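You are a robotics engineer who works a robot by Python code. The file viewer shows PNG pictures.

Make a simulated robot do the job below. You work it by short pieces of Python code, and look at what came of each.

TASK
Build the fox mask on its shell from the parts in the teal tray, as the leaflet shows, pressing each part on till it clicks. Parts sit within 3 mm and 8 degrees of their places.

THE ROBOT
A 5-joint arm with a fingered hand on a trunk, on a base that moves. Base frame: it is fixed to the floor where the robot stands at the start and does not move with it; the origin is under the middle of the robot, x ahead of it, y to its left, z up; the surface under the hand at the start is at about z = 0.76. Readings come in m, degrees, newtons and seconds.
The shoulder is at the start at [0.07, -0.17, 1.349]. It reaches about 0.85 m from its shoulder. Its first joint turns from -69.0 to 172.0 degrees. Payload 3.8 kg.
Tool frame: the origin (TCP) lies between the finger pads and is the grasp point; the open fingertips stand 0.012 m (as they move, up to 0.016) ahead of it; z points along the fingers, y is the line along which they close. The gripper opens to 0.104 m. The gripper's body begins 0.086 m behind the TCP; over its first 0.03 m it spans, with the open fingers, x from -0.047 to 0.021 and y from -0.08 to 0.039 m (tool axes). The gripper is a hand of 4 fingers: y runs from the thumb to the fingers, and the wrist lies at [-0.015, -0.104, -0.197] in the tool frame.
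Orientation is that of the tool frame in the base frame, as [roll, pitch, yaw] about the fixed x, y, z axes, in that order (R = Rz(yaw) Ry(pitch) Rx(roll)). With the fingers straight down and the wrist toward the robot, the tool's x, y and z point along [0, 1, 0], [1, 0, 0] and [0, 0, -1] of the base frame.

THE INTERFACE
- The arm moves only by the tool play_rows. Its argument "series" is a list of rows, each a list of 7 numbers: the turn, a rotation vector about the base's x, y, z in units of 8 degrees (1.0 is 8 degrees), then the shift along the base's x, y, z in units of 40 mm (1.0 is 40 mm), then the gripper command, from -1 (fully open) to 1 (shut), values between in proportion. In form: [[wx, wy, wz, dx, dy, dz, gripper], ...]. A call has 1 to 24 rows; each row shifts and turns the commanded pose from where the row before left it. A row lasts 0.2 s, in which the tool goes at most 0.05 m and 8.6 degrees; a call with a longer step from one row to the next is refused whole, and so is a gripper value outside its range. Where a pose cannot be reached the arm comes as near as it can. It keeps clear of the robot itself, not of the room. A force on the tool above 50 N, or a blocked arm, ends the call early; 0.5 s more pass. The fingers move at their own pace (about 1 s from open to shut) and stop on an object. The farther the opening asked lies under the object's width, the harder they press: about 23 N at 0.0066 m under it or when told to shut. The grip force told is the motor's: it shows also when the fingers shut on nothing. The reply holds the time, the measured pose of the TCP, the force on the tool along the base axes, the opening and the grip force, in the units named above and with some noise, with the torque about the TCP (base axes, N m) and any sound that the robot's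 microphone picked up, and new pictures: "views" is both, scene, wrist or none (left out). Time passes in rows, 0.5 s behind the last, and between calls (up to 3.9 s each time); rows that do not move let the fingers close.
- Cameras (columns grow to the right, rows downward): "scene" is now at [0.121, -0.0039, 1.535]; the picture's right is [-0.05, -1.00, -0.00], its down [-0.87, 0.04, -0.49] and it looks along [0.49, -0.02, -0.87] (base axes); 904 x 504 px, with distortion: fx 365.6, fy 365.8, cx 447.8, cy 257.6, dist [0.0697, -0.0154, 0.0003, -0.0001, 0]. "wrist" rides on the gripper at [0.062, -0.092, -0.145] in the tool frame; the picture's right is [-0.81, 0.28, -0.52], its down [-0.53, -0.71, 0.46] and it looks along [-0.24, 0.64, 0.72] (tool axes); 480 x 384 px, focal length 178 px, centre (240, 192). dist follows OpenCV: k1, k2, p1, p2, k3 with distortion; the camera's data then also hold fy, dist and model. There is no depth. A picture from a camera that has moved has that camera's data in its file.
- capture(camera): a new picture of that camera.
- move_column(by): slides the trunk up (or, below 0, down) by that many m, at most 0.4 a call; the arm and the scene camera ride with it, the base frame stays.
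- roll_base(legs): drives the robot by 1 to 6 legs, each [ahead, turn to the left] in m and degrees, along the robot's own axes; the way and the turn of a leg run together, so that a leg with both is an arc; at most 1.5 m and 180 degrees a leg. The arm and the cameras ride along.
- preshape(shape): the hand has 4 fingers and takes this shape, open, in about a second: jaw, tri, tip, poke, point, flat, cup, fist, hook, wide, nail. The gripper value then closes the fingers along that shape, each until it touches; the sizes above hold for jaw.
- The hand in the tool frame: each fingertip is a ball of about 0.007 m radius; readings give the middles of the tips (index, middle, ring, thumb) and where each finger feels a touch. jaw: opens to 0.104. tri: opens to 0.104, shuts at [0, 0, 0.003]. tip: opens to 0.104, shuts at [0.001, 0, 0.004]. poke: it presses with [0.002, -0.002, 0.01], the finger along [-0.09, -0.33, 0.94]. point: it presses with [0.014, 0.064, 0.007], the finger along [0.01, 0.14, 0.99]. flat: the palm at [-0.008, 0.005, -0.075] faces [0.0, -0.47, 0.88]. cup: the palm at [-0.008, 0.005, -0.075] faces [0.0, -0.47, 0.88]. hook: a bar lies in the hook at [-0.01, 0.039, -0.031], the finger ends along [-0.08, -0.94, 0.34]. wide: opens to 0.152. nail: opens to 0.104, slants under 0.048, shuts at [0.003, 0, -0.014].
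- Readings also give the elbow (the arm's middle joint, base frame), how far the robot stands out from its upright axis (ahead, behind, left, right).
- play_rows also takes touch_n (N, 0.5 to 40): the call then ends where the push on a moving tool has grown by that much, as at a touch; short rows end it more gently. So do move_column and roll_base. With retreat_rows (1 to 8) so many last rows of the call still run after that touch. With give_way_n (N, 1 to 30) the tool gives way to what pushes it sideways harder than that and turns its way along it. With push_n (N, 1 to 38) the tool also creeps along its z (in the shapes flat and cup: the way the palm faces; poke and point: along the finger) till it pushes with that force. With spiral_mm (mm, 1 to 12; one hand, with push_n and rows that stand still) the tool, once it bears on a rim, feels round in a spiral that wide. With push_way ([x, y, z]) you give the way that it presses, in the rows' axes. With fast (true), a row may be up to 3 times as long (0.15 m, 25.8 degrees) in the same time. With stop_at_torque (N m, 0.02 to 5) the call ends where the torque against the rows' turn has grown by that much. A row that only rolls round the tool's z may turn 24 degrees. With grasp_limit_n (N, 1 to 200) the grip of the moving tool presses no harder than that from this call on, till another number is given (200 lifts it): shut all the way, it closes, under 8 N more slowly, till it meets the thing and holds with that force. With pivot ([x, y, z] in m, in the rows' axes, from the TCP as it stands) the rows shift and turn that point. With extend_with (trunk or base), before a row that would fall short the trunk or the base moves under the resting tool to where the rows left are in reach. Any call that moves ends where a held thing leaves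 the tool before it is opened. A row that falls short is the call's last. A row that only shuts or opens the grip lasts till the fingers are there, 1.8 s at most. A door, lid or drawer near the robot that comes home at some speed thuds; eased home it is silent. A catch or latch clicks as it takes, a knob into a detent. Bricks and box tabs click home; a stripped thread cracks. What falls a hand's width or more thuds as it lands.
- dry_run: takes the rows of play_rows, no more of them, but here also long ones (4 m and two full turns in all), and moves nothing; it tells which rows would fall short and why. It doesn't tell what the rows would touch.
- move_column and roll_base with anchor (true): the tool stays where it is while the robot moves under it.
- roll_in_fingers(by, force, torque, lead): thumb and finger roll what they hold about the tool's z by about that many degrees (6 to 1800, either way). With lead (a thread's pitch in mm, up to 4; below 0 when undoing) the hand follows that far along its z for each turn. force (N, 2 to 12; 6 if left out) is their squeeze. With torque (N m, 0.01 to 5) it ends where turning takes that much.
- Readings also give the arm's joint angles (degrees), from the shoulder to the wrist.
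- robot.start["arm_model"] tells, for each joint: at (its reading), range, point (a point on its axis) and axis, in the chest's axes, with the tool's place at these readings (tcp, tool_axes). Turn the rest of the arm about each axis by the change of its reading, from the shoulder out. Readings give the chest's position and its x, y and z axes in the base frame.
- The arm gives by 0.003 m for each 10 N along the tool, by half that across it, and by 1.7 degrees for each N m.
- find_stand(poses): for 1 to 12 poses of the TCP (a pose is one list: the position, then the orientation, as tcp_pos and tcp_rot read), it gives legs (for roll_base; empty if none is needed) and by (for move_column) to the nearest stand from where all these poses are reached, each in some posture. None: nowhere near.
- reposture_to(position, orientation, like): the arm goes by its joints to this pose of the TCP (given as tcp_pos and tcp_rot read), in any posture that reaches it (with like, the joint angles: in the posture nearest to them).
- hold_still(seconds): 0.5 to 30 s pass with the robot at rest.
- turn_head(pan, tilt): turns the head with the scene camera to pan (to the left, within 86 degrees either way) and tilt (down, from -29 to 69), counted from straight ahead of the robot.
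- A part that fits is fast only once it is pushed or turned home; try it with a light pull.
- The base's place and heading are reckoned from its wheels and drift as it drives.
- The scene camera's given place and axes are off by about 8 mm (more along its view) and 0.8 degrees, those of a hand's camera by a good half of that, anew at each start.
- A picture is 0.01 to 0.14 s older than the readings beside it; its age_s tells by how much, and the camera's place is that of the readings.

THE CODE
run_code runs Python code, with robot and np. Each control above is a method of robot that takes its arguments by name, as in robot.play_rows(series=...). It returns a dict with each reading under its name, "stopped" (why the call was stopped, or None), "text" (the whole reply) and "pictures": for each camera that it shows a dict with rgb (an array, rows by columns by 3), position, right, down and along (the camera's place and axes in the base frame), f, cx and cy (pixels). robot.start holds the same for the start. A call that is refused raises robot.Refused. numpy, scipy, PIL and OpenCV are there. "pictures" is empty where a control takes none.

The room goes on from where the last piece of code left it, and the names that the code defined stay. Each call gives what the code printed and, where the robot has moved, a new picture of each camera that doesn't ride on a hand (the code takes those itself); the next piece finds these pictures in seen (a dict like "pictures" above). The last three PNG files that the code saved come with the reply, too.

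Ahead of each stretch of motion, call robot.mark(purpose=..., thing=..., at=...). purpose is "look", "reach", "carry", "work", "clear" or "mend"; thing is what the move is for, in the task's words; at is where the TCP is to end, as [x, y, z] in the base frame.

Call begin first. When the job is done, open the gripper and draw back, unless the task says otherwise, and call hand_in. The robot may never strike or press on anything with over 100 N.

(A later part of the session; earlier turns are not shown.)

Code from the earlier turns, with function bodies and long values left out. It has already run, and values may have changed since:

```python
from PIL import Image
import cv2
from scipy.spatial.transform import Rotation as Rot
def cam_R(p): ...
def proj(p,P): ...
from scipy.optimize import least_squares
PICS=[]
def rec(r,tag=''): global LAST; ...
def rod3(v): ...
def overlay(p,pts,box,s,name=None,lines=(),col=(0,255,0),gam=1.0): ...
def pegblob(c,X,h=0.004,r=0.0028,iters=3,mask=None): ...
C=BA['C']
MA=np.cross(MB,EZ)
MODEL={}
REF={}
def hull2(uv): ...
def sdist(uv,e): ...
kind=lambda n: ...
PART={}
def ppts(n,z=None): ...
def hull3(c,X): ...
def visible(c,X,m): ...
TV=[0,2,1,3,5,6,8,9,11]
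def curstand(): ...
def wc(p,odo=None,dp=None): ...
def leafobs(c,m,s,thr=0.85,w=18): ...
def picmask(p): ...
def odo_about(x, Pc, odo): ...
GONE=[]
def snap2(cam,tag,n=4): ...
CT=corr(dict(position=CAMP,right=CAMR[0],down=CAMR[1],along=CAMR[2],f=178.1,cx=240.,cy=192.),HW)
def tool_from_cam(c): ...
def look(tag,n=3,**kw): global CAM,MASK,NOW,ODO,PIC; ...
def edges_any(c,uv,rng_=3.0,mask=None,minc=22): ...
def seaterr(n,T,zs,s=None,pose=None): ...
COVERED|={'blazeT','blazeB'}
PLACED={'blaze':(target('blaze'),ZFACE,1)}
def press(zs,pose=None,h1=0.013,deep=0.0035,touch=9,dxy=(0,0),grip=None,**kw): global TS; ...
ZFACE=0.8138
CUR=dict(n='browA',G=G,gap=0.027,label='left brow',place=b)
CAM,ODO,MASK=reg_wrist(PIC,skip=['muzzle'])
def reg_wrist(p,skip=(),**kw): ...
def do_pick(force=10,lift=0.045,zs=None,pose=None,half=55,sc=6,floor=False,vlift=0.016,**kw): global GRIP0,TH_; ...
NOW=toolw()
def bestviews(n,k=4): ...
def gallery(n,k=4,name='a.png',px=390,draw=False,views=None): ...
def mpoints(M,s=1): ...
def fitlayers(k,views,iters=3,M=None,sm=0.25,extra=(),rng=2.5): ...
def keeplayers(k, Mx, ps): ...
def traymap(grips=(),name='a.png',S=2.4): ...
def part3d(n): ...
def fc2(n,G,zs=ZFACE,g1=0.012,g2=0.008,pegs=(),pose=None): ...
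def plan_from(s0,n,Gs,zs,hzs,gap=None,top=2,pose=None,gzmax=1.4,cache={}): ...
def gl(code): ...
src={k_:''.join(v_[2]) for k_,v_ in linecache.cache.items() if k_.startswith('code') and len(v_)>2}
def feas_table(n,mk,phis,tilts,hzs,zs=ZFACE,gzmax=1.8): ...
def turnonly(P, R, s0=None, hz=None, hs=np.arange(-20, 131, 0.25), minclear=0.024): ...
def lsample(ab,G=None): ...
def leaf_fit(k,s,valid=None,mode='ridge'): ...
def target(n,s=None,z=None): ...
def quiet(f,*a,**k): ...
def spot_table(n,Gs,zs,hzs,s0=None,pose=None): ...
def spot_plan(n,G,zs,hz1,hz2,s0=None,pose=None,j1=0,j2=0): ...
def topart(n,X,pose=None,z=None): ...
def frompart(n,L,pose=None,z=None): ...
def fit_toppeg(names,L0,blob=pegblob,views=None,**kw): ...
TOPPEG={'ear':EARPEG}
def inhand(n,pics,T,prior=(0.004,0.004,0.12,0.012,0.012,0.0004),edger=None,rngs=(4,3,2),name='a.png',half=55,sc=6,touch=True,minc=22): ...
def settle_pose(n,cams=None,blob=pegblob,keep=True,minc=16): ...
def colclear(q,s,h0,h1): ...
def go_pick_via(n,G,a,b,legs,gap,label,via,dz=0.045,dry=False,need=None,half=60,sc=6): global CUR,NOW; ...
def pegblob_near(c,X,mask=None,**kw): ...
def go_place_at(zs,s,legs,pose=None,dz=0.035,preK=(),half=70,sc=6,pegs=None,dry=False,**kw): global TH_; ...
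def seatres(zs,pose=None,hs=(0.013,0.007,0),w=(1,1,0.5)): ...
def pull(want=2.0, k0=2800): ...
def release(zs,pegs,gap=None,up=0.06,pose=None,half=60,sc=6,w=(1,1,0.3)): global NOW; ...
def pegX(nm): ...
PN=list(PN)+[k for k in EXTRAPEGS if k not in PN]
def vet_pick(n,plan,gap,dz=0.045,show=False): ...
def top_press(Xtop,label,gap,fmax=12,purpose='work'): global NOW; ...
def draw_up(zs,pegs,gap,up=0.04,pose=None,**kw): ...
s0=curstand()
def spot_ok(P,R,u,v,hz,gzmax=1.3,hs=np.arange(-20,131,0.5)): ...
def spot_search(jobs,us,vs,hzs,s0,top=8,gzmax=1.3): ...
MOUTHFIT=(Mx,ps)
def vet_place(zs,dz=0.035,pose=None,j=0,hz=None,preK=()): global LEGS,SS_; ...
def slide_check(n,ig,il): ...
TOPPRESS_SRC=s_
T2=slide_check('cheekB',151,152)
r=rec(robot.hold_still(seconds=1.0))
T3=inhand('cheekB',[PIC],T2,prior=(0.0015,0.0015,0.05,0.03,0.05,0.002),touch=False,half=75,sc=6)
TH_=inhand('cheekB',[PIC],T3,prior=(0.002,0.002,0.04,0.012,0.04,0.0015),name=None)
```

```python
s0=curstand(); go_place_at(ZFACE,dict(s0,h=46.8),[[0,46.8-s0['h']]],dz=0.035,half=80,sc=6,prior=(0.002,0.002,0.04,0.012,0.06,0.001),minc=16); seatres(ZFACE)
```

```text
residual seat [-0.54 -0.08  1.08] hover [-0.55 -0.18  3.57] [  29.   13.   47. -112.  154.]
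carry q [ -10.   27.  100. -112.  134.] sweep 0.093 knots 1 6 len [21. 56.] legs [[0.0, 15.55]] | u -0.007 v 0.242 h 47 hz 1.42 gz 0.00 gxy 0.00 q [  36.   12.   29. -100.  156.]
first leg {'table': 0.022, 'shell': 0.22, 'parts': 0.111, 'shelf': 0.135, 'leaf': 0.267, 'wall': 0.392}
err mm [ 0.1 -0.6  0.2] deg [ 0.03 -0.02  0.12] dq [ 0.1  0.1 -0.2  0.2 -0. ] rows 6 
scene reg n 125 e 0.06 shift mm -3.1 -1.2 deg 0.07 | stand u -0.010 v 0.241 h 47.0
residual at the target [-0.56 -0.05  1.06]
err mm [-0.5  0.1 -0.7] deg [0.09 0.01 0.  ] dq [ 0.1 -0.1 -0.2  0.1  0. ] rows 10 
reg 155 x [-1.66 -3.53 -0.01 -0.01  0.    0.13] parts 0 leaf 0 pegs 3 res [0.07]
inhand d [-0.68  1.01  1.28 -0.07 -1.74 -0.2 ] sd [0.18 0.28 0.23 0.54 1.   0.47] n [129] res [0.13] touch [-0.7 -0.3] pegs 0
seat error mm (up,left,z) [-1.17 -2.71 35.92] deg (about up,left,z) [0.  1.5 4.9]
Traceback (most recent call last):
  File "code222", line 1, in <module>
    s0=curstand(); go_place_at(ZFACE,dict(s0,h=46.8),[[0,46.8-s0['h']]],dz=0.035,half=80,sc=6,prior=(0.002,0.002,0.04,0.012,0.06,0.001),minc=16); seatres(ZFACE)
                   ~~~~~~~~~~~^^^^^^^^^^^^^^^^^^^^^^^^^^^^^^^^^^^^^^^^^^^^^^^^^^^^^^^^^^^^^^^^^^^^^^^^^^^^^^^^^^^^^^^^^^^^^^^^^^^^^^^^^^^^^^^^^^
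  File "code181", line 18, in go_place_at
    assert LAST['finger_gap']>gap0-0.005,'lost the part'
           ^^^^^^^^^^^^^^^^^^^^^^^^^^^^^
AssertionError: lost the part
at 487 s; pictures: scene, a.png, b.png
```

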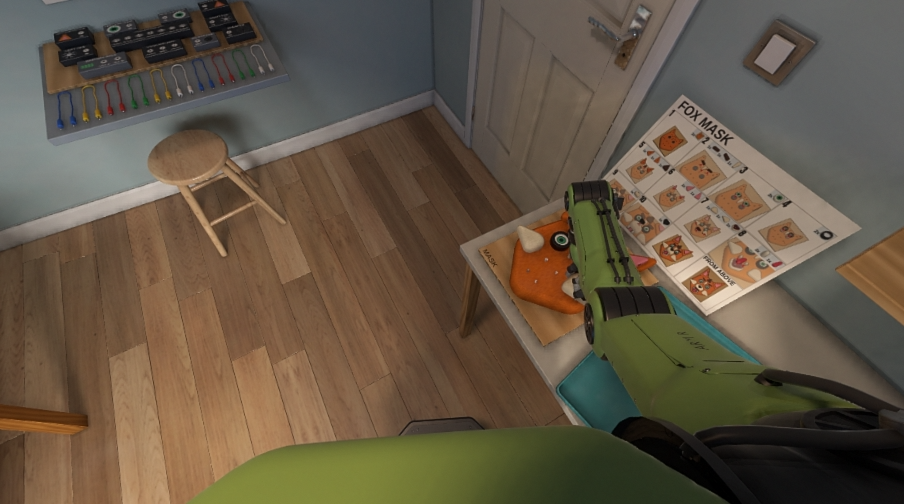

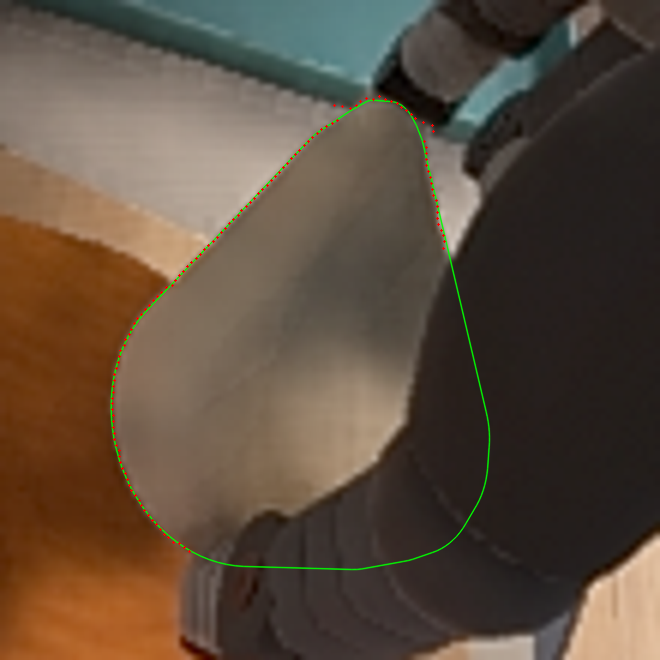

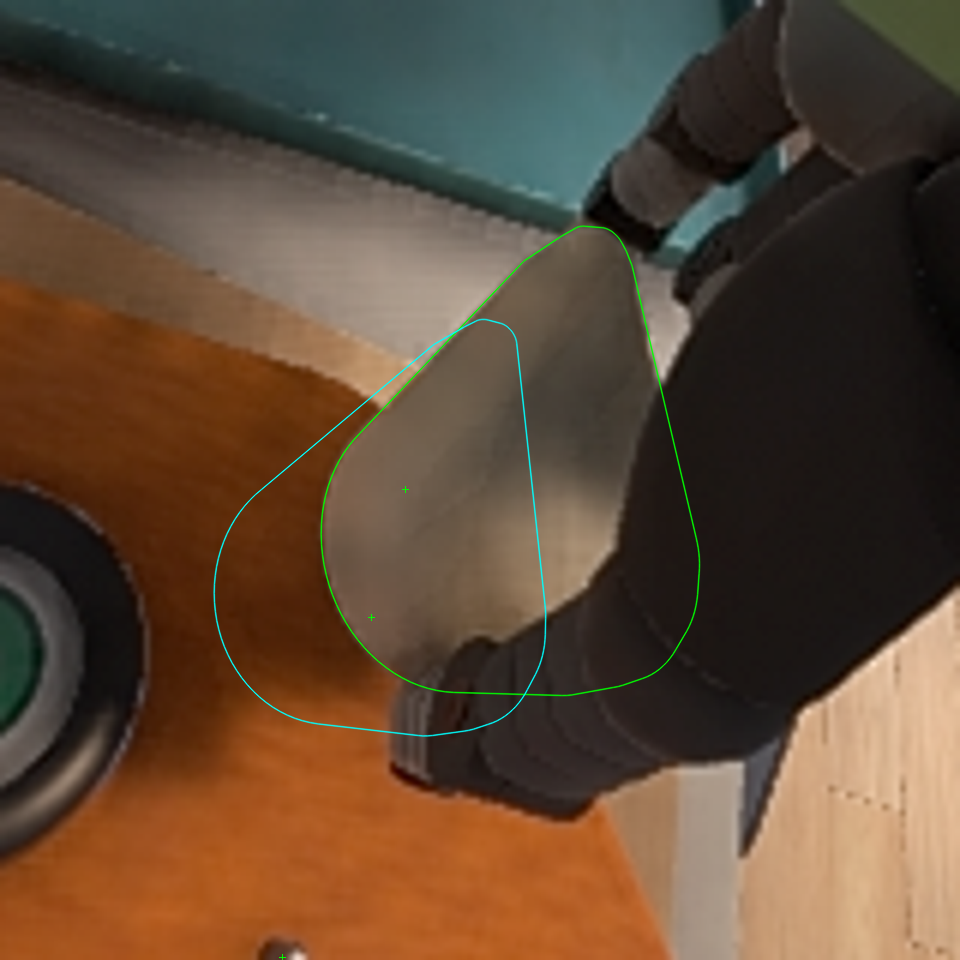

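```python
print(LAST['finger_gap'],LAST['touch'])
LANDM=['ringA','ringB','browA','browB','blaze','tri','cheekA','cheekB','pinkA','pinkB']
def heldmask(p,m):
    if CUR['n'] in GONE and CUR['n'] not in PLACED:
        m=m.copy(); H=hull2(proj(CT,mpoints(MODEL[kind(CUR['n'])],PART[CUR['n']]['s'])@TH_[0].T+TH_[1]))[0]; t=np.zeros_like(m); cv2.fillPoly(t,[np.round(H).astype(np.int32)],1); m[cv2.dilate(t,np.ones((9,9)))>0]=0
    return m
def reg_shell(p,odo=None,verbose=True):
    odo=p['odo'] if odo is None else odo; m0=picmask(p); m=heldmask(p,m0); base=wc(p,odo); Pc=base['position']+0.18*base['along']
    def cam(x):
        c=wc(p,odo_about(x[:3],Pc,odo)); M=cam_R(c)@rod3(np.r_[x[3:5],0]).T; c.update(position=c['position']+[0,0,x[5]],right=M[0],down=M[1],along=M[2]); return c
    x=np.zeros(6); PP={n:part3d(n) for n in LANDM if n in PLACED}; ALL={n:part3d(n) for n in PLACED}
    for it,rg in enumerate((3,2,1.5)):
        c=cam(x); E={}; HL={n:hull2(proj(c,X))[0] for n,X in ALL.items() if ((X-c['position'])@c['along']).min()>0.03}
        for n,X in PP.items():
            if n not in HL or not visible(c,X,m): continue
            e=edges_any(c,proj(c,X),rg,m,25)
            for o,H in HL.items():
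                if len(e) and o!=n and kind(o) not in('eye','ear') and not(kind(n)=='nose' and o=='muzzle') and not(kind(n) in('fang','tongue') and o=='mouth'): e=e[sdist(H,e)>2.5]
            if len(e)>12: E[n]=e
        L=leafobs(c,m,5,0.88); PG=[]
        for nm in PN:
            if nm in p.get('covered',()) or nm.startswith('eye'): continue
            bl=(pegblob_bright if nm.startswith(('mouth0','mouth1','mouth2','mouth3')) else pegblob)(c,pegX(nm),mask=m)
            if bl is not None and bl[2]<0.08 and 0.3<bl[1]<1.5 and np.linalg.norm(bl[0]-proj(c,pegX(nm)))<rg+1: PG.append(np.r_[pegX(nm),bl[0]])
        PG=np.array(PG).reshape(-1,5)
        def f(x,split=False):
            c=cam(x); r=[np.concatenate([sdist(proj(c,PP[n]),e) for n,e in E.items()]+[np.zeros(0)])/2.0,(proj(c,L[:,:3])-L[:,3:]).ravel()/0.6,(proj(c,PG[:,:3])-PG[:,3:]).ravel()/0.25]
            if split: return r
            r=np.concatenate(r); r=np.sign(r)*np.sqrt(2*(np.sqrt(1+r*r)-1)); return np.r_[r,x/[0.003,0.003,0.008,0.0015,0.0015,0.0007]]
        x=least_squares(f,x,x_scale=[1e-3,1e-3,3e-3,1e-3,1e-3,1e-3],max_nfev=8).x
    r=f(x,True); c=cam(x); c['gone']=p['gone']
    if verbose: print('shell reg',p['id'],'x',(x*[1e3,1e3,57.3,57.3,57.3,1e3]).round(2),list(E),'leaf',len(L),'pegs',len(PG),'res',[round(float(np.median(np.abs(a))*s),2) for a,s in zip(r,(2.0,0.6,0.25)) if len(a)])
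    return c,odo_about(x[:3],Pc,odo),m0
def look(tag,n=3,**kw):
    global NOW,ODO,CAM,PIC,MASK
    PIC=snap2('wrist',tag,n); PIC['covered']=set(COVERED); CAM,o,MASK=reg_wrist(PIC,**kw)
    if kw.get('parts',True) is False: CAM,o,MASK=reg_shell(PIC,o)
    ODO=o; NOW=tool_from_cam(CAM); return CAM
look('cheekB_over2',5,parts=False); seaterr('cheekB',TH_,ZFACE); seatres(ZFACE)
overlay(CAM,[pegX(k) for k in PN if k not in COVERED],(0,60,400,384),3,'a.png',lines=[hull3(CAM,part3d(n)) for n in PLACED if ((part3d(n)-CAM['position'])@CAM['along']).min()>0.03],gam=0.7);
```

```text
0.0735 [[0.0034, 0.04, 0.0013], None, None, [0.0009, -0.0387, 0.0019]]
reg 156 x [-0.08 -0.03 -0.02  0.    0.    0.11] parts 0 leaf 0 pegs 3 res [0.06]
shell reg 156 x [ 0.87 -0.45  0.05  0.05  0.09  0.36] ['ringA', 'blaze', 'pinkA'] leaf 0 pegs 3 res [0.43, 0.18]
seat error mm (up,left,z) [-0.53 -2.85 36.26] deg (about up,left,z) [0.1 1.6 5. ]
h 0.013 residual (up,left,z) [-0.3 -0.2  0.7] [  34.   12.   34. -104.  158.]
h 0.007 residual (up,left,z) [-0.2 -0.1  0.4] [  35.   12.   31. -101.  159.]
h 0 residual (up,left,z) [ 0.   0.  -0.1] [ 37.  12.  25. -98. 159.]
at 487 s; pictures: a.png
```

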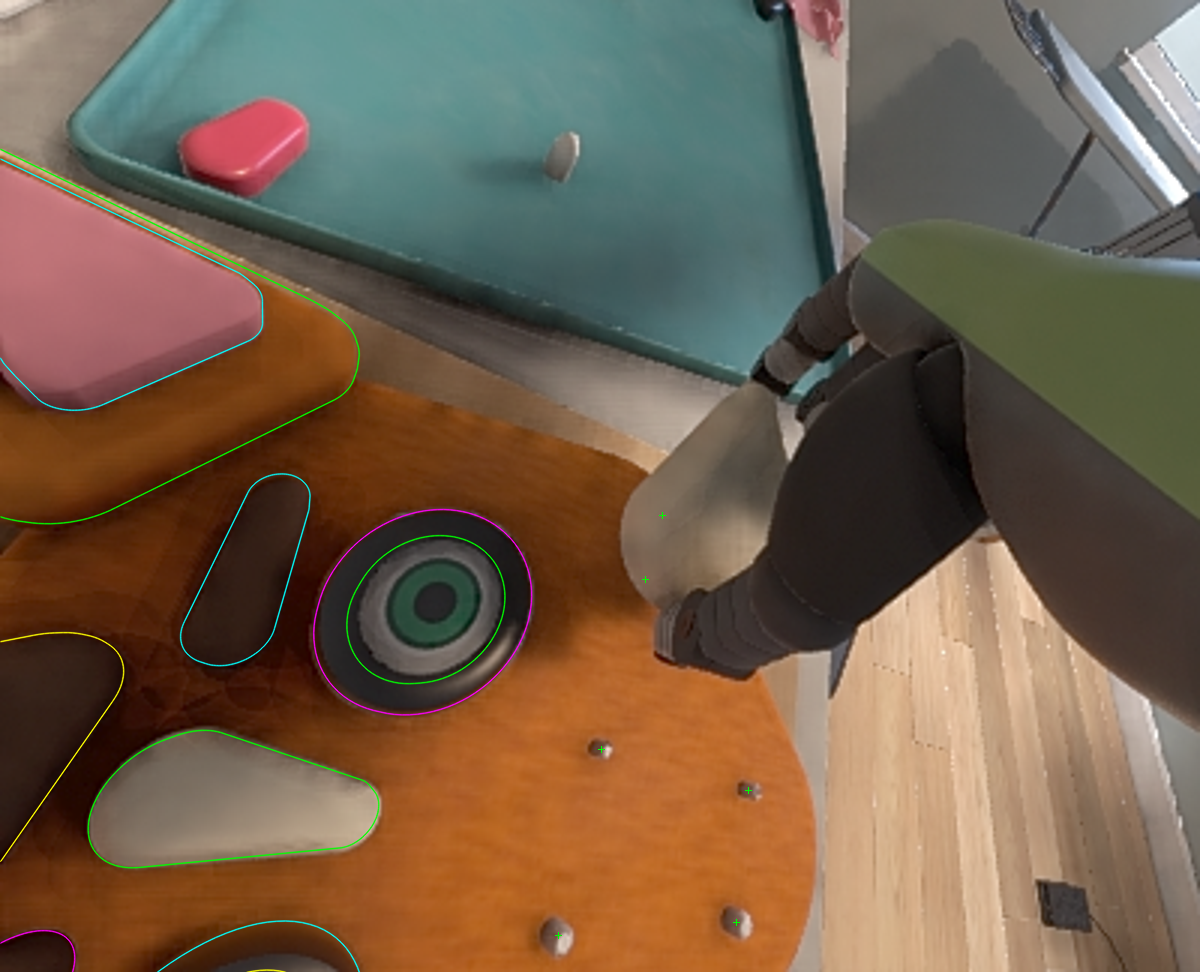

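```python
sn=press(ZFACE,name='b.png',half=75,sc=6,deep=0.002,touch=5,minc=16); print(sn)
```

```text
move res [ 0.14  0.   -0.23] reading-plan mm [-1.2  0.9  1.7] F [-1.3, 3.8, 1.0] gap 0.062 6.0 | stopped in row 13: the force on the tool changed by as much as was asked; the commanded pose now lies on the row's line, as far along as the tool got {'touch': [[0.0013, 0.0356, 0.0036], None, None, [0.0017, -0.0368, 0.0043]], "joints allow a turn about the tool's z of": [0.0, 0.0], 'stopped in row 13': "the force on the tool changed by as much as was asked; the commanded pose now lies on the row's line, as far along as the tool got"}
reg 157 x [-0.78  1.26  0.08  0.01  0.    0.28] parts 0 leaf 0 pegs 3 res [0.09]
shell reg 157 x [ 1.05 -0.54 -0.06  0.03  0.09  0.93] ['ringA', 'blaze'] leaf 0 pegs 3 res [0.62, 0.21]
inhand d [-1.93  3.36  2.33 -0.72 -2.48  0.52] sd [0.15 0.28 0.25 0.69 0.96 0.39] n [128] res [0.12] touch [-1.4  1.2] pegs 0
seat error mm (up,left,z) [-0.19 -0.85  1.96] deg (about up,left,z) [1.5 2.1 2.1]
False
at 490 s; pictures: scene, b.png
```

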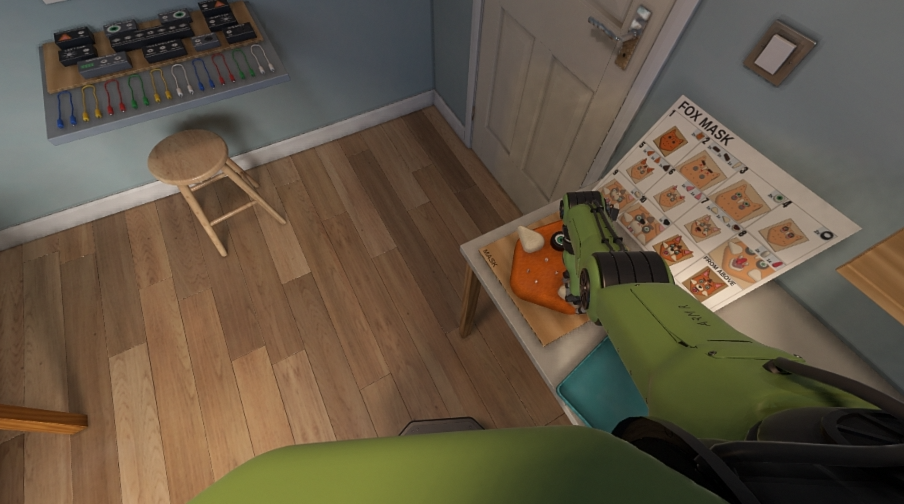

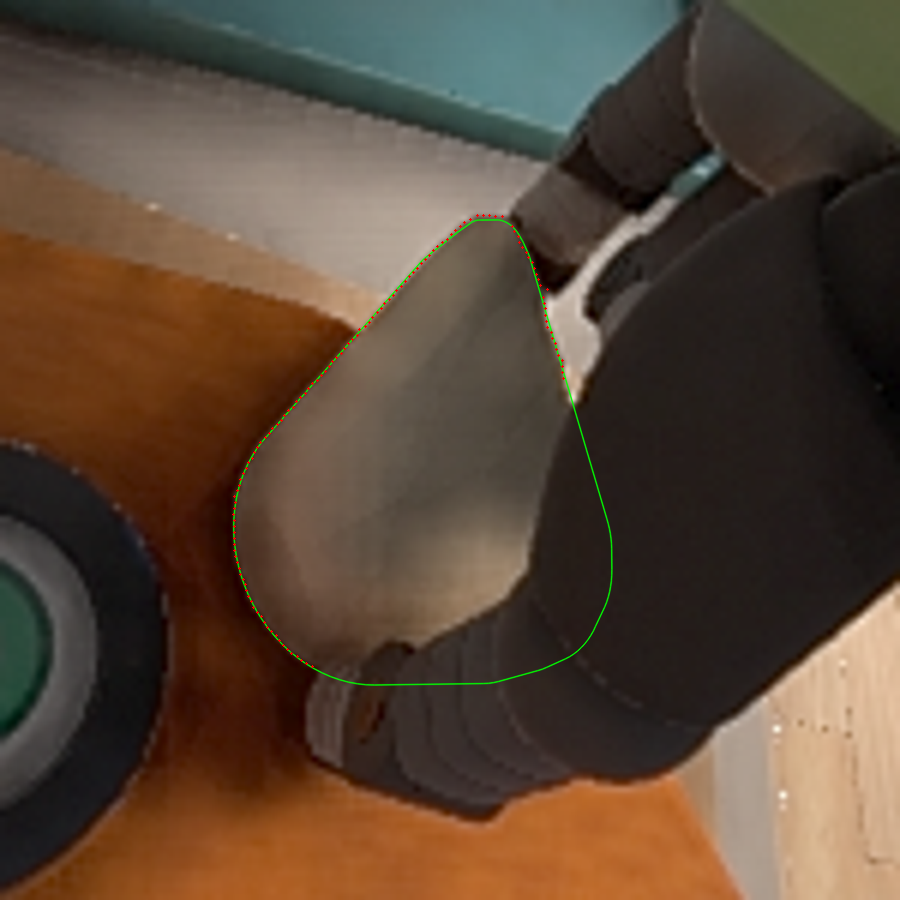

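```python
Xtop=(pegX('cheekRo')+pegX('cheekRi'))/2-0.001*MA; Xtop[2]=ZFACE+0.0247+0.001
sn=top_press(Xtop,'right cheek',0.092); print(sn)
if sn: draw_up(ZFACE,{'cheekRo','cheekRi'},0.04,up=0.035,half=70,sc=6); ab,tn=settle_pose('cheekB')
```

```text
move res [-0.51 -0.17  1.86] reading-plan mm [ 0.9 -2.1 -1.1] F [-0.1, 0.3, 0.7] gap 0.0936 0.1 |  {"joints allow a turn about the tool's z of": [0.0, 0.0]}
move res [-0.41 -0.13  1.46] reading-plan mm [-0.  -3.  -0.9] F [-1.0, 0.4, -0.7] gap 0.0809 0.0 |  {"joints allow a turn about the tool's z of": [0.0, 0.0]}
reg 158 x [-0.75  1.27  0.03  0.01 -0.01 -0.26] parts 0 leaf 0 pegs 4 res [0.12]
shell reg 158 x [ 0.92 -0.47  0.01  0.06  0.03  0.48] ['ringA', 'blaze', 'pinkA'] leaf 0 pegs 4 res [0.35, 0.25]
move res [-0.29 -0.08  1.01] reading-plan mm [-1.1 -0.6  4.5] F [-1.5, -1.9, 1.9] gap 0.0189 4.7 | stopped in row 7: the force on the tool changed by as much as was asked; the commanded pose now lies on the row's line, as far along as the tool got {'touch': [[0.0038, 0.012, 0.0127], None, None, None], "joints allow a turn about the tool's z of": [0.0, 0.0], 'heard': 'snap', 'stopped in row 7': "the force on the tool changed by as much as was asked; the commanded pose now lies on the row's line, as far along as the tool got"}
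tool over the top 10.499999999999954
True
move res [-4.13  3.74 -3.11] reading-plan mm [ 0.6  1.5 -1.6] F [0.0, -0.7, -1.4] gap 0.0393 0.0 |  {"joints allow a turn about the tool's z of": [0.0, 0.0]}
heard: 
reg 159 x [-1.75  0.86  0.02  0.01 -0.   -0.23] parts 0 leaf 0 pegs 4 res [0.19]
shell reg 159 x [ 1.41 -0.68  0.06  0.08  0.19 -0.13] ['ringA', 'blaze', 'cheekB', 'pinkA'] leaf 0 pegs 4 res [0.58, 0.28]
cheekB seated off by (up,left) mm [ 0.4  -0.24] deg 2.5 edges 138
cheekB vs REF (up,outward) mm [-1.52 -0.37] turn (left version) -2.50 edges [143] pegs []
at 502 s; pictures: scene, a.png
```

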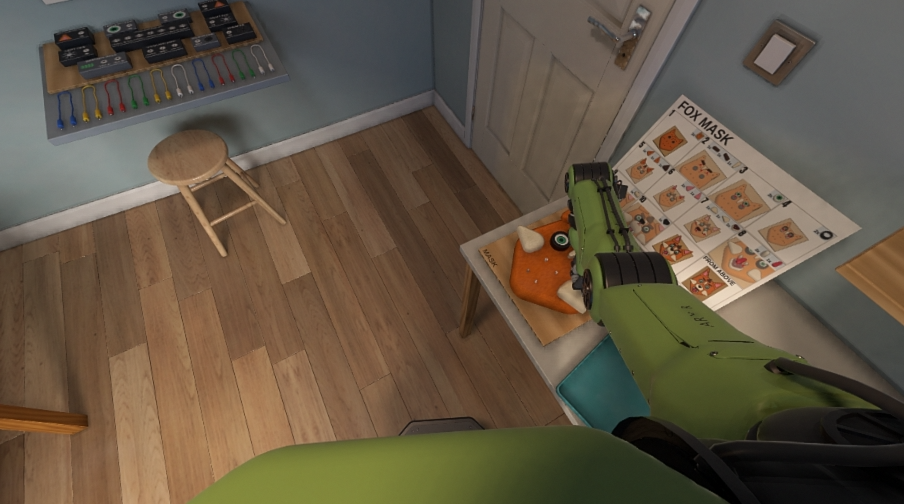

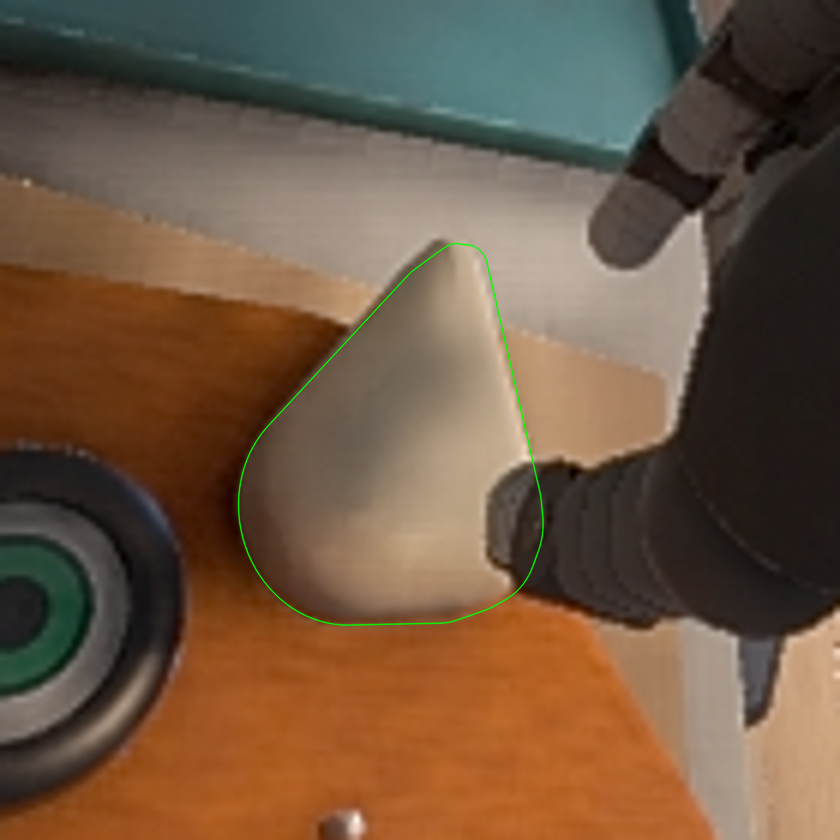

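```python
s_=TOPPRESS_SRC.replace("post=[gcmd(0.001)],nmin=3,w=(1,1,0.4))","post=[gcmd(0.001)],nmin=3,w=(1,1,0.4),grasp_limit_n=10)"); exec(s_,globals()); TOPPRESS_SRC=s_
def pegblob_bright(c,X,h=0.004,r=0.0028,iters=3,mask=None):
    D=c['rgb'].astype(np.float32)[...,1]; th=np.linspace(0,2*np.pi,12,endpoint=False)
    cyl=np.array([X+[r*np.cos(a),r*np.sin(a),z] for a in th for z in(-h,h)])
    if (X-c['position'])@c['along']<0.03: return None
    uv=proj(c,cyl); u0=proj(c,X); hull=cv2.convexHull((uv-u0).astype(np.float32))[:,0]; u=u0.copy()
    for it in range(iters):
        w=int(np.abs(hull).max()+6); x,y=np.round(u).astype(int)
        if x-w<0 or y-w<0 or x+w>=D.shape[1] or y+w>=D.shape[0]: return None
        xx,yy=np.meshgrid(np.arange(x-w,x+w+1),np.arange(y-w,y+w+1))
        sd=np.array([cv2.pointPolygonTest(hull,(float(a-u[0]),float(b-u[1])),True) for a,b in zip(xx.ravel(),yy.ravel())]).reshape(xx.shape)
        if mask is not None and not mask[y-w:y+w+1,x-w:x+w+1][sd>-2].all(): return None
        d=D[y-w:y+w+1,x-w:x+w+1]; ring=(sd<-1.3)&(sd>-2.6); bg=np.percentile(d[ring],35); fg=np.percentile(d[sd>-0.5],60)
        if fg-bg<18: return None
        wt=np.clip(((d-bg)/(fg-bg)-0.2)/0.5,0,1)*(sd>-1.3-(1.0 if it==0 else 0))
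        if wt.sum()<2: return None
        u=np.array([(wt*xx).sum(),(wt*yy).sum()])/wt.sum()
    return (u,wt.sum()/cv2.contourArea(hull),np.mean(d[ring]>bg+0.5*(fg-bg)))
Mx,ps=fitlayers('mouth',TV,M=MOUTHFIT[0]); keeplayers('mouth',Mx,ps); print((MODEL['mouth']['c']*1e3+np.r_[REF['mouth']*1e3,0]).round(1)); leaf_fit('mouth',1,lambda p:p[:,0]<-0.095)
L0=[np.r_[np.array(ab)-REF['mouth'],0.026] for ab in((-0.109,0.0227),(-0.109,-0.0227),(-0.113,0),(-0.131,0))]
ims=[]
for s_,i in bestviews('mouth',4):
    u=proj(C[i],ppts('mouth').mean(0)).astype(int); h=int(s_*0.75); ims.append(cv2.resize(overlay(dict(C[i],rgb=PICS[i]['rgb']),[frompart('mouth',L) for L in L0],(u[0]-h,u[1]-h,u[0]+h,u[1]+h),int(400/h/2)+1,lines=[hull3(C[i],ppts('mouth'))],gam=0.8),(400,400)))
Image.fromarray(np.hstack(ims)).save('a.png')
```

```text
mouth h 21.5 err 0.193 10 {'mouth': [0.69, 1.41, -0.19]}
  z 0.0 [[6.4, 17.7, 19.4], [6.4, -17.7, 19.4], [-9.7, 0.0, 21.3]]
  z 6.4 [[7.0, 18.6, 19.3], [7.0, -18.6, 19.3], [-10.4, 0.0, 21.0]]
  z 11.8 [[7.0, 18.7, 19.1], [7.0, -18.7, 19.1], [-10.8, 0.0, 20.7]]
  z 15.5 [[7.2, 18.4, 18.7], [7.2, -18.4, 18.7], [-10.4, 0.0, 20.6]]
  z 18.7 [[7.2, 18.0, 18.3], [7.2, -18.0, 18.3], [-9.4, 0.0, 20.8]]
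  z 20.6 [[6.7, 17.9, 18.0], [6.7, -17.9, 18.0], [-8.7, 0.0, 21.1]]
  z 21.5 [[6.1, 17.3, 17.9], [6.1, -17.3, 17.9], [-8.0, 0.0, 20.3]]
gauge [-1.71  0.  ] 0.0 [0.57 0.36]
[[-110.6   18.6   19.3]
 [-110.6  -18.6   19.3]
 [-127.9    0.    21. ]]
mouth 1 shift up,left 0.11 -0.41  turn 0.26  line offset -0.04  n 144/150  sd 0.99
at 502 s; pictures: a.png
```

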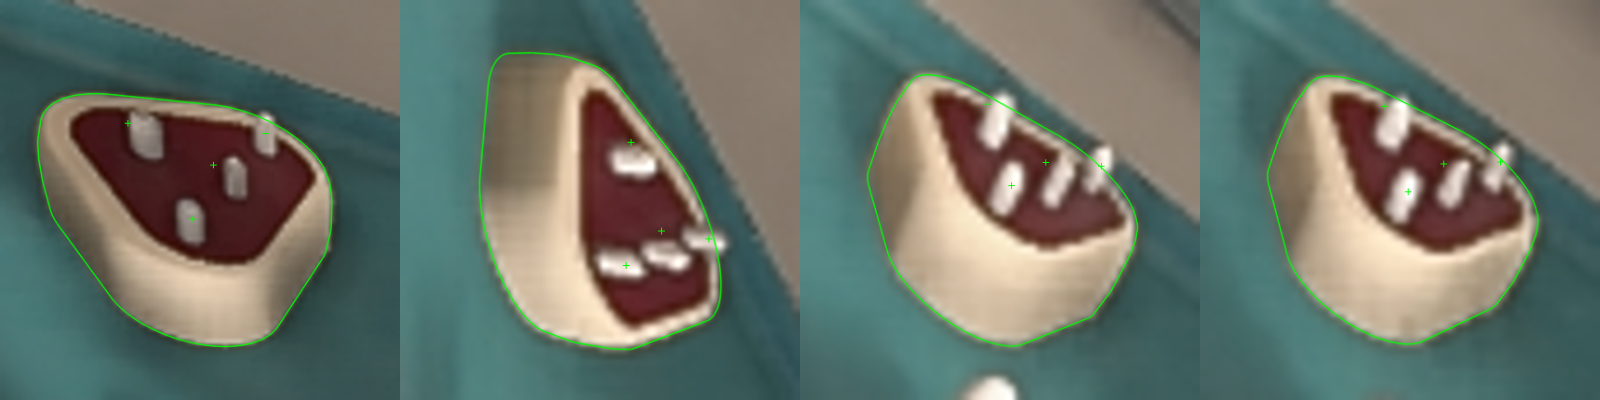

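```python
import inspect
print(MODEL['mouth'] if not isinstance(MODEL['mouth'],dict) else {k:(v if np.size(v)<30 else np.shape(v)) for k,v in MODEL['mouth'].items()})
print(REF['mouth'])
print(src.keys() if len(src)<40 else len(src))
```

```text
{'c': array([[ 0.0053,  0.0186,  0.0193],
       [ 0.0053, -0.0186,  0.0193],
       [-0.0121,  0.    ,  0.021 ]]), 'h': np.float64(0.0214682068018926), 'rt': np.float64(0.002528006440809328), 'rz': np.float64(0.0070912266727338165), 'rb': 0.0005, 'L': (7, 3, 3), 'zs': array([0.  , 0.3 , 0.55, 0.72, 0.87, 0.96, 1.  ])}
[-0.1158  0.    ]
145
at 502 s; pictures: none, as the robot has not moved
```

```python
bv=bestviews('mouth',8); print(bv)
a=gallery('mouth',4,None,views=bv[:4]); b=gallery('mouth',4,None,views=bv[4:8]); c_=gallery('mouth',4,None,draw=True,views=bv[:4])
Image.fromarray(np.vstack([a,b,c_])).save('a.png')
```

```text
[(np.float64(58.609533215510176), 125), (np.float64(38.80096866160257), 13), (np.float64(36.54168906112128), 19), (np.float64(35.00719656555925), 18), (np.float64(30.155758905492647), 17), (np.float64(25.914354869162622), 0), (np.float64(25.22295289792513), 1)]
at 502 s; pictures: a.png
```

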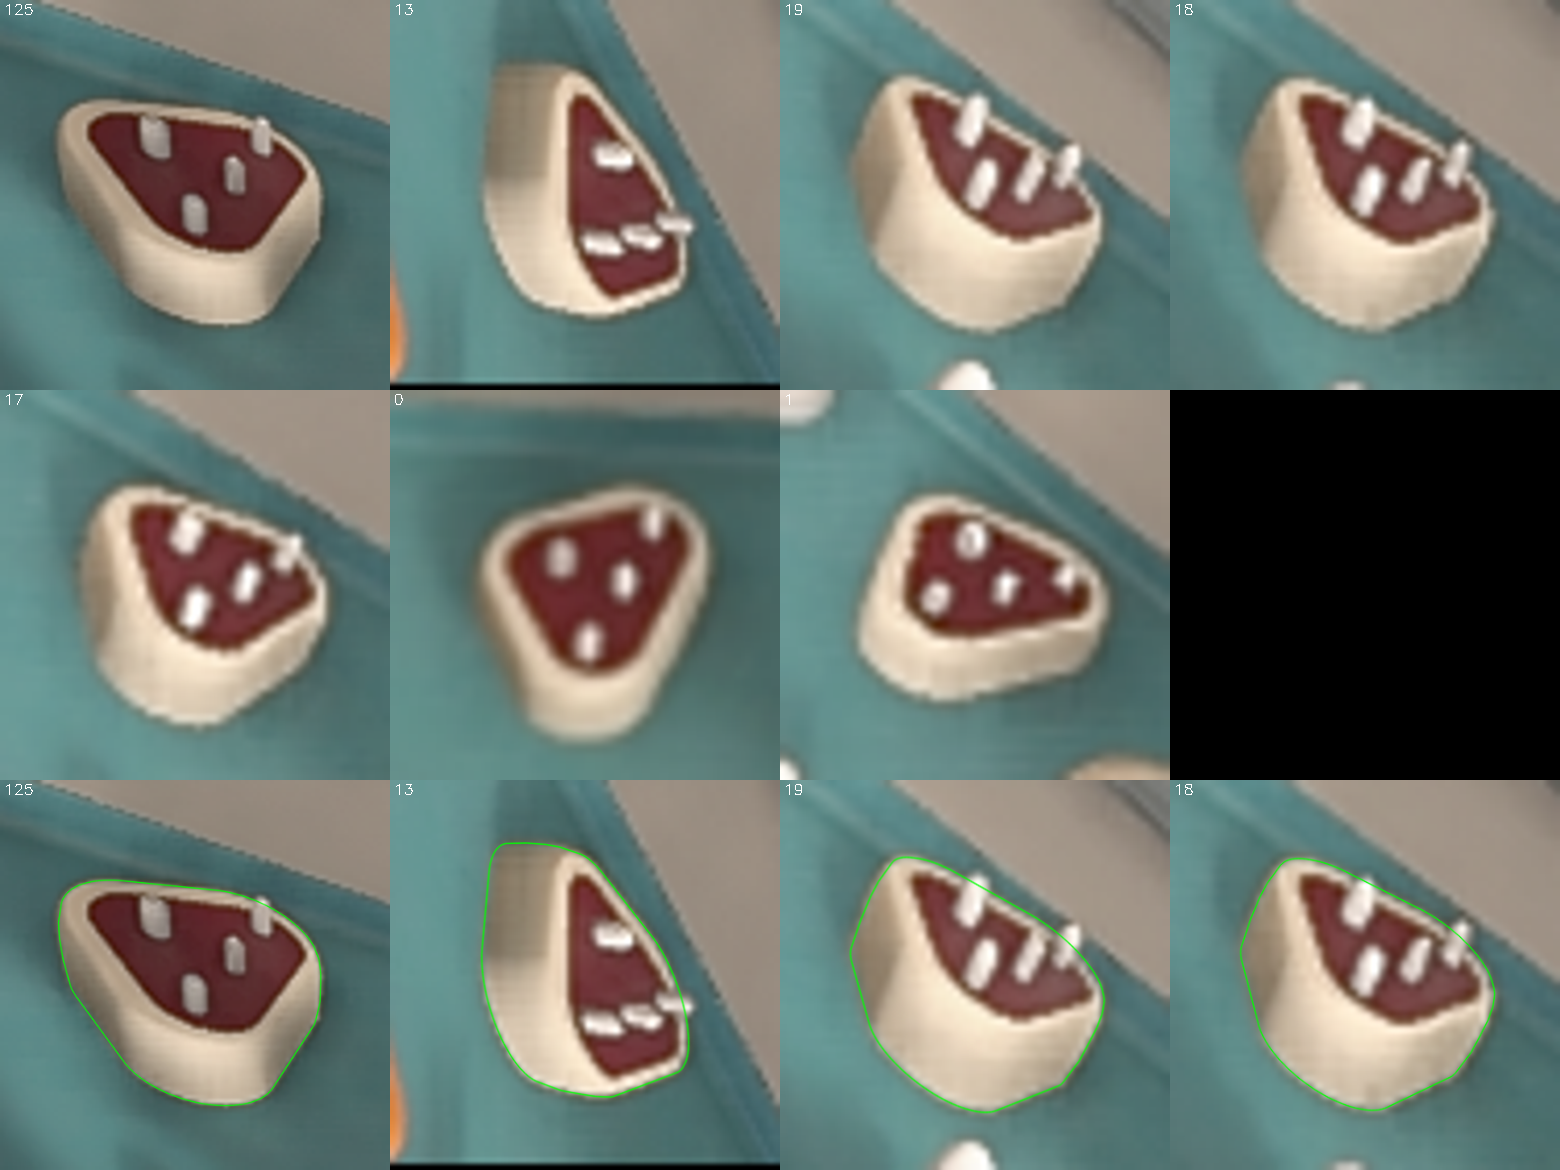

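```python
def gal2px(n,i,gx,gy,px=390):
    u=proj(C[i],ppts(n)); m=u.mean(0).astype(int); h=int(np.ptp(u,axis=0).max()*0.7)+3
    return np.array([m[0]-h+(gx+0.5)*2*h/px-0.5, m[1]-h+(gy+0.5)*2*h/px-0.5])
obs_={125:[(155,137),(195,214),(235,174),(262,134)],13:[(222,155),(212,245),(252,238),(284,223)],19:[(192,118),(203,184),(249,178),(288,165)],17:[(188,142),(195,220),(248,193),(290,163)],0:[(171,165),(199,250),(235,190),(264,131)]}
MP_=[]
for j in range(4):
    s_=least_squares(lambda X:np.concatenate([proj(C[i],X*1e-3)-gal2px('mouth',i,*o[j]) for i,o in obs_.items()]),np.array([688,-104,790.]))
    MP_.append(s_.x*1e-3); print(j,(topart('mouth',s_.x*1e-3)*1e3).round(1),np.abs(s_.fun).round(1))
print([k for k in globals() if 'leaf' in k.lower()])
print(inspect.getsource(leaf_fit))
```

```text
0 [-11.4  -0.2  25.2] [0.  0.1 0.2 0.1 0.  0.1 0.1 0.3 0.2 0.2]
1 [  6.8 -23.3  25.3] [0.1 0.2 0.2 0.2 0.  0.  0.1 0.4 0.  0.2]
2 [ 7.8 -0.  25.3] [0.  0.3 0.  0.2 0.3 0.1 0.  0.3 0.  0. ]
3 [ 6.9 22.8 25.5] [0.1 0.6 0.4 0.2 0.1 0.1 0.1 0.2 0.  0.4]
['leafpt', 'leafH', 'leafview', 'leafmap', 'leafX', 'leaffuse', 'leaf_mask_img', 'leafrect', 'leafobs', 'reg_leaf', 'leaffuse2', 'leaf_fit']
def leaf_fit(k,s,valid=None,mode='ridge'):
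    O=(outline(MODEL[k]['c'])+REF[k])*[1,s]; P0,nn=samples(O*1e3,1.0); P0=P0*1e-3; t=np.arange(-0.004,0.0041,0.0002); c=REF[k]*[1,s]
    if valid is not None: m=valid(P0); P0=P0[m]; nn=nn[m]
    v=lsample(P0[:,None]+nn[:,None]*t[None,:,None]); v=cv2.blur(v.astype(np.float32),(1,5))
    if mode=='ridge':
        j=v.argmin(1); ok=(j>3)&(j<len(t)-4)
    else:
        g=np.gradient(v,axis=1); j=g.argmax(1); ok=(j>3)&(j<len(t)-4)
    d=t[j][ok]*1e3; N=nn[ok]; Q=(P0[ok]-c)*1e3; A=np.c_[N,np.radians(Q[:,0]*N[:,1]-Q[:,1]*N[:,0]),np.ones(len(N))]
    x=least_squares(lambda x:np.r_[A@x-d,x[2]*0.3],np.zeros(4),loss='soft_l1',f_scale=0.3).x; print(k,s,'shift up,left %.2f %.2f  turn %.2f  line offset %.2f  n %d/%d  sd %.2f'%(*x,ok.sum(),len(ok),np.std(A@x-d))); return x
at 502 s; pictures: none, as the robot has not moved
```

```python
TP_=[fit_toppeg(['mouth'],np.array(L)*1e-3,blob=pegblob_bright) for L in [(-11.4,0,25.3),(6.8,-23,25.3),(7.8,0,25.3),(6.8,23,25.3)]]
```

```text
[-10.97  -0.75  25.69] 3 res 0.04
[  6.72 -23.61  25.75] 2 res 0.01
[ 6.89 -0.92 25.44] 5 res 0.24
[ 5.77 22.44 25.9 ] 3 res 0.11
at 502 s; pictures: none, as the robot has not moved
```

```python
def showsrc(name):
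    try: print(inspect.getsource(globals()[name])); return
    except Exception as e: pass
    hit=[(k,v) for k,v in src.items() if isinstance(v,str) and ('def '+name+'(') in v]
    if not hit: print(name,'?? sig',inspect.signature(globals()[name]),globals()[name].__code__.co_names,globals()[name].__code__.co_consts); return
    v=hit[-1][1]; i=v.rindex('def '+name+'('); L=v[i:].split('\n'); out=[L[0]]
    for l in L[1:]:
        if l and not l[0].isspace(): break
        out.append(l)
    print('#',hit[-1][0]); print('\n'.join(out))
for f in ['top_press','draw_up','press_more','slide_check','inhand','outpath']: showsrc(f)
```

```text
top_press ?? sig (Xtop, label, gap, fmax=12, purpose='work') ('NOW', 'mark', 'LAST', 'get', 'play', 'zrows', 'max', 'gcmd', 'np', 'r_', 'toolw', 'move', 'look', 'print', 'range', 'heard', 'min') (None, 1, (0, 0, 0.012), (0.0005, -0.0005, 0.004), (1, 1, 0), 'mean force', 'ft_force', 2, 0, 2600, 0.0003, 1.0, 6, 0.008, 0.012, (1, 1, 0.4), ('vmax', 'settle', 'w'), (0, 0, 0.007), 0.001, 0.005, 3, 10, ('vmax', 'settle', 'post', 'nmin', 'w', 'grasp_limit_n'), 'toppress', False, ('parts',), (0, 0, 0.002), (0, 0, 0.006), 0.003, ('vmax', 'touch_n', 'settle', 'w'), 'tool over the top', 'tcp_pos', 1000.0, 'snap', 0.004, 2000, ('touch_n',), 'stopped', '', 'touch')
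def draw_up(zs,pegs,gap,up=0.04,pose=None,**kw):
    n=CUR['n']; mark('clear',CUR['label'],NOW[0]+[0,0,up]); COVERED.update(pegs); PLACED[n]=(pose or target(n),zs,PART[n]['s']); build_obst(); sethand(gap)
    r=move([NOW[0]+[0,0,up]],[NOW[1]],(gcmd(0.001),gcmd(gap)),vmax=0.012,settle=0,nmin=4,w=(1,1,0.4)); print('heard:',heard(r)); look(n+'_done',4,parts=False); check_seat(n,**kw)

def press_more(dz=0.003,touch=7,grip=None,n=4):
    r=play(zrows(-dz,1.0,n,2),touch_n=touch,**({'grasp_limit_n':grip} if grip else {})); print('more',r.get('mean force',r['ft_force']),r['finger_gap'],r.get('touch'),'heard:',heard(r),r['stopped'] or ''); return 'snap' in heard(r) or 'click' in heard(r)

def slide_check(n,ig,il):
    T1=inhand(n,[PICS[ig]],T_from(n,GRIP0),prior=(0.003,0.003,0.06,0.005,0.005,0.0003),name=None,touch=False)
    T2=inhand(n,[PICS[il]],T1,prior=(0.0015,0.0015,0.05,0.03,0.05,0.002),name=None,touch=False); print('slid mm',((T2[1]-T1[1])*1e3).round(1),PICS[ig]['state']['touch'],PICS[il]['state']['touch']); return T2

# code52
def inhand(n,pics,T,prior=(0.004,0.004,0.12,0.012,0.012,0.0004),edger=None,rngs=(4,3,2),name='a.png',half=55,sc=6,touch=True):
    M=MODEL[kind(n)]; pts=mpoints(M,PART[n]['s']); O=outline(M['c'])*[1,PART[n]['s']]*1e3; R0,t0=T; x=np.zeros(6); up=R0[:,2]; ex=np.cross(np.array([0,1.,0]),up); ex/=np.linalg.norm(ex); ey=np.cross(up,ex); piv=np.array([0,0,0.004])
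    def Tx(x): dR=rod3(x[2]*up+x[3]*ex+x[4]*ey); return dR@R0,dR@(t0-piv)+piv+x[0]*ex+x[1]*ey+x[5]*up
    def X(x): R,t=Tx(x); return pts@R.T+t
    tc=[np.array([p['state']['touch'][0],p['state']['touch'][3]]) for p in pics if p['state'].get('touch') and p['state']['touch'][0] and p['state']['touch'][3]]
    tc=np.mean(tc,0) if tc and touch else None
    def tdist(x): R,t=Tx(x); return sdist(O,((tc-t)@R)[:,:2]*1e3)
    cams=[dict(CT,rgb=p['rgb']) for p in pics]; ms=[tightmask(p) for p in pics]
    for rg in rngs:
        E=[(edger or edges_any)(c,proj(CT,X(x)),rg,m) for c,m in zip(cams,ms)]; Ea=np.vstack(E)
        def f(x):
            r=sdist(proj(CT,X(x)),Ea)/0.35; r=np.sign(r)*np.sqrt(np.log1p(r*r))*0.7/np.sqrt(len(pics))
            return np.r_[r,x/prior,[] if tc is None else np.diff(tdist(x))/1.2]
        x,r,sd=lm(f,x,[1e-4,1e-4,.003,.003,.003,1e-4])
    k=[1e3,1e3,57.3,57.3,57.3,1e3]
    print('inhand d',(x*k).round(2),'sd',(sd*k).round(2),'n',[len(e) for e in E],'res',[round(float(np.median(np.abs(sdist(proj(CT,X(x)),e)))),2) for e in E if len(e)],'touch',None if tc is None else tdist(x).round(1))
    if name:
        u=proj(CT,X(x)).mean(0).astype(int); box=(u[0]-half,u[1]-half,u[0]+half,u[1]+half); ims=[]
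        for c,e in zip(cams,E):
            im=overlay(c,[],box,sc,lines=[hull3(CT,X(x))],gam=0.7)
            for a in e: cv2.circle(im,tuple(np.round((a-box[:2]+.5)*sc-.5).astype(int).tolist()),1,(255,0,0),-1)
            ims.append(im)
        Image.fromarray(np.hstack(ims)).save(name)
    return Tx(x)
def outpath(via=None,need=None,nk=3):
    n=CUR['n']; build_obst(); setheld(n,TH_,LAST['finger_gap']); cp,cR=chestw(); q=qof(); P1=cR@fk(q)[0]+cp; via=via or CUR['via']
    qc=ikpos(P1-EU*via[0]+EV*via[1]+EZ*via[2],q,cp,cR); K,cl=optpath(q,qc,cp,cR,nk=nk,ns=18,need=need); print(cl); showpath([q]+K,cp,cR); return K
at 502 s; pictures: none, as the robot has not moved
```

```python
TOPPEG['mouth']=[np.array(L)*1e-3 for L in [(-11.3,0,25.5),(6.8,-23,25.5),(7.6,0,25.5),(6.8,23,25.5)]]
for f in ['move','goq','look','finger_clear','grasp_pose','seatway','seatpose','showplace','seaterr']: showsrc(f)
```

```text
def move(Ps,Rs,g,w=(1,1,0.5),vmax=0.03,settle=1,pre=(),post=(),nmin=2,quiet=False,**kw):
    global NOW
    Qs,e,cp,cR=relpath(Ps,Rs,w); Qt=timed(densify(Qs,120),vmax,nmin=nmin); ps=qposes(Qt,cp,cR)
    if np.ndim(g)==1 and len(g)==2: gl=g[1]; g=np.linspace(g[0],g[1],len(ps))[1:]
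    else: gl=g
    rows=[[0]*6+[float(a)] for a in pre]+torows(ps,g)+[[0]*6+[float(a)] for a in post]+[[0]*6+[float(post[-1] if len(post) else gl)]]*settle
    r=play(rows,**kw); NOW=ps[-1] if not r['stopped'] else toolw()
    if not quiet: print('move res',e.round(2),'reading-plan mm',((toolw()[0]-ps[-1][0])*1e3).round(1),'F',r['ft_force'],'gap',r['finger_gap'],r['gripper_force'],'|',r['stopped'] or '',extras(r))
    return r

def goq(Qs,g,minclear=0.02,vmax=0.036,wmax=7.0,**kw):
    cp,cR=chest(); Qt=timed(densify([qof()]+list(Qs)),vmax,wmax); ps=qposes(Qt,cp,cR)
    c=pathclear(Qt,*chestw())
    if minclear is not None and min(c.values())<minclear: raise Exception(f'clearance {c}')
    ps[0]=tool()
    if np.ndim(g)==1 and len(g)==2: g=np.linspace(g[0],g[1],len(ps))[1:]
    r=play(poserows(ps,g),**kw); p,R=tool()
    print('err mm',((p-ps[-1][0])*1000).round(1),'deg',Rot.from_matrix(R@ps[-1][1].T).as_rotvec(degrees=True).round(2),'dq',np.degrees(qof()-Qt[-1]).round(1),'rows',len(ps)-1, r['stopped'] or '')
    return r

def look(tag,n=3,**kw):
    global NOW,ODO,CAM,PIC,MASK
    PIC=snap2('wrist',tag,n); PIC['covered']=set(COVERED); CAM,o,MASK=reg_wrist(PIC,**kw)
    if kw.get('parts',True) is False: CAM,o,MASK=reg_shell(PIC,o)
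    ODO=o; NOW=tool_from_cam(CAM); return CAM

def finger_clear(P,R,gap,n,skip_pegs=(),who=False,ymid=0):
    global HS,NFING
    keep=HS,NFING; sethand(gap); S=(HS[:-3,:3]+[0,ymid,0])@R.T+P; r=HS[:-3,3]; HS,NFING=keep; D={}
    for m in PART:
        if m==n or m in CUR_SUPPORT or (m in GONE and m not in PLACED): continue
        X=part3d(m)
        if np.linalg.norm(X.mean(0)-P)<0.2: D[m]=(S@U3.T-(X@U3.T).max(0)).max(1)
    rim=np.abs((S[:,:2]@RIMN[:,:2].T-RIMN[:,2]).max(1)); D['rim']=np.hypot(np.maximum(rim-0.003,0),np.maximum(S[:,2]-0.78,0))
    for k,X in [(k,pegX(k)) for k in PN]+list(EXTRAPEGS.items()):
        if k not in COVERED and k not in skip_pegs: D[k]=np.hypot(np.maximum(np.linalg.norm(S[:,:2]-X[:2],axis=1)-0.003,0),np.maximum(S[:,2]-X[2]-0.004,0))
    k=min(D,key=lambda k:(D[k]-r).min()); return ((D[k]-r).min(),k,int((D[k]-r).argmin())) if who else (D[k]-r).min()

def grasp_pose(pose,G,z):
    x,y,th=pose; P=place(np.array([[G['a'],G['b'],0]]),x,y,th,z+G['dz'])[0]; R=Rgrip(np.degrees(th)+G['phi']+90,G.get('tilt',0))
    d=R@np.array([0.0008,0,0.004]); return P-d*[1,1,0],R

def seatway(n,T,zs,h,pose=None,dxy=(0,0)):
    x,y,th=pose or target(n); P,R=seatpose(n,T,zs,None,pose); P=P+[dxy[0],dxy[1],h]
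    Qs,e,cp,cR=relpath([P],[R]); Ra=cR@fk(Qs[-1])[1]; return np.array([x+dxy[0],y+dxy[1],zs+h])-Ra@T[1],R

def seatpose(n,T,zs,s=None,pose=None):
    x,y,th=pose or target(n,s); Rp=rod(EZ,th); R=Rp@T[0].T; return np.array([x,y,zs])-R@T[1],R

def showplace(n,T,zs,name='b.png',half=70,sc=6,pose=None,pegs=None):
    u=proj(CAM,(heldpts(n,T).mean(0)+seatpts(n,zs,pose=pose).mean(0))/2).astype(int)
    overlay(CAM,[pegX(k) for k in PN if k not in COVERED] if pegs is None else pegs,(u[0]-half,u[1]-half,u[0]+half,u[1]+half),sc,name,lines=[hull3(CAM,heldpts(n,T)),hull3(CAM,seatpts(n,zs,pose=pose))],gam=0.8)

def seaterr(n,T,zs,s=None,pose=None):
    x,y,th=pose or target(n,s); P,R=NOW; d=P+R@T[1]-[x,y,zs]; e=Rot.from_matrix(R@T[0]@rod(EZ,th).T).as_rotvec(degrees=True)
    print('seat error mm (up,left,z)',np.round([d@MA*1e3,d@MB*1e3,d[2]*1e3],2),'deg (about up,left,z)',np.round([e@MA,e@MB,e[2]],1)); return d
at 502 s; pictures: none, as the robot has not moved
```

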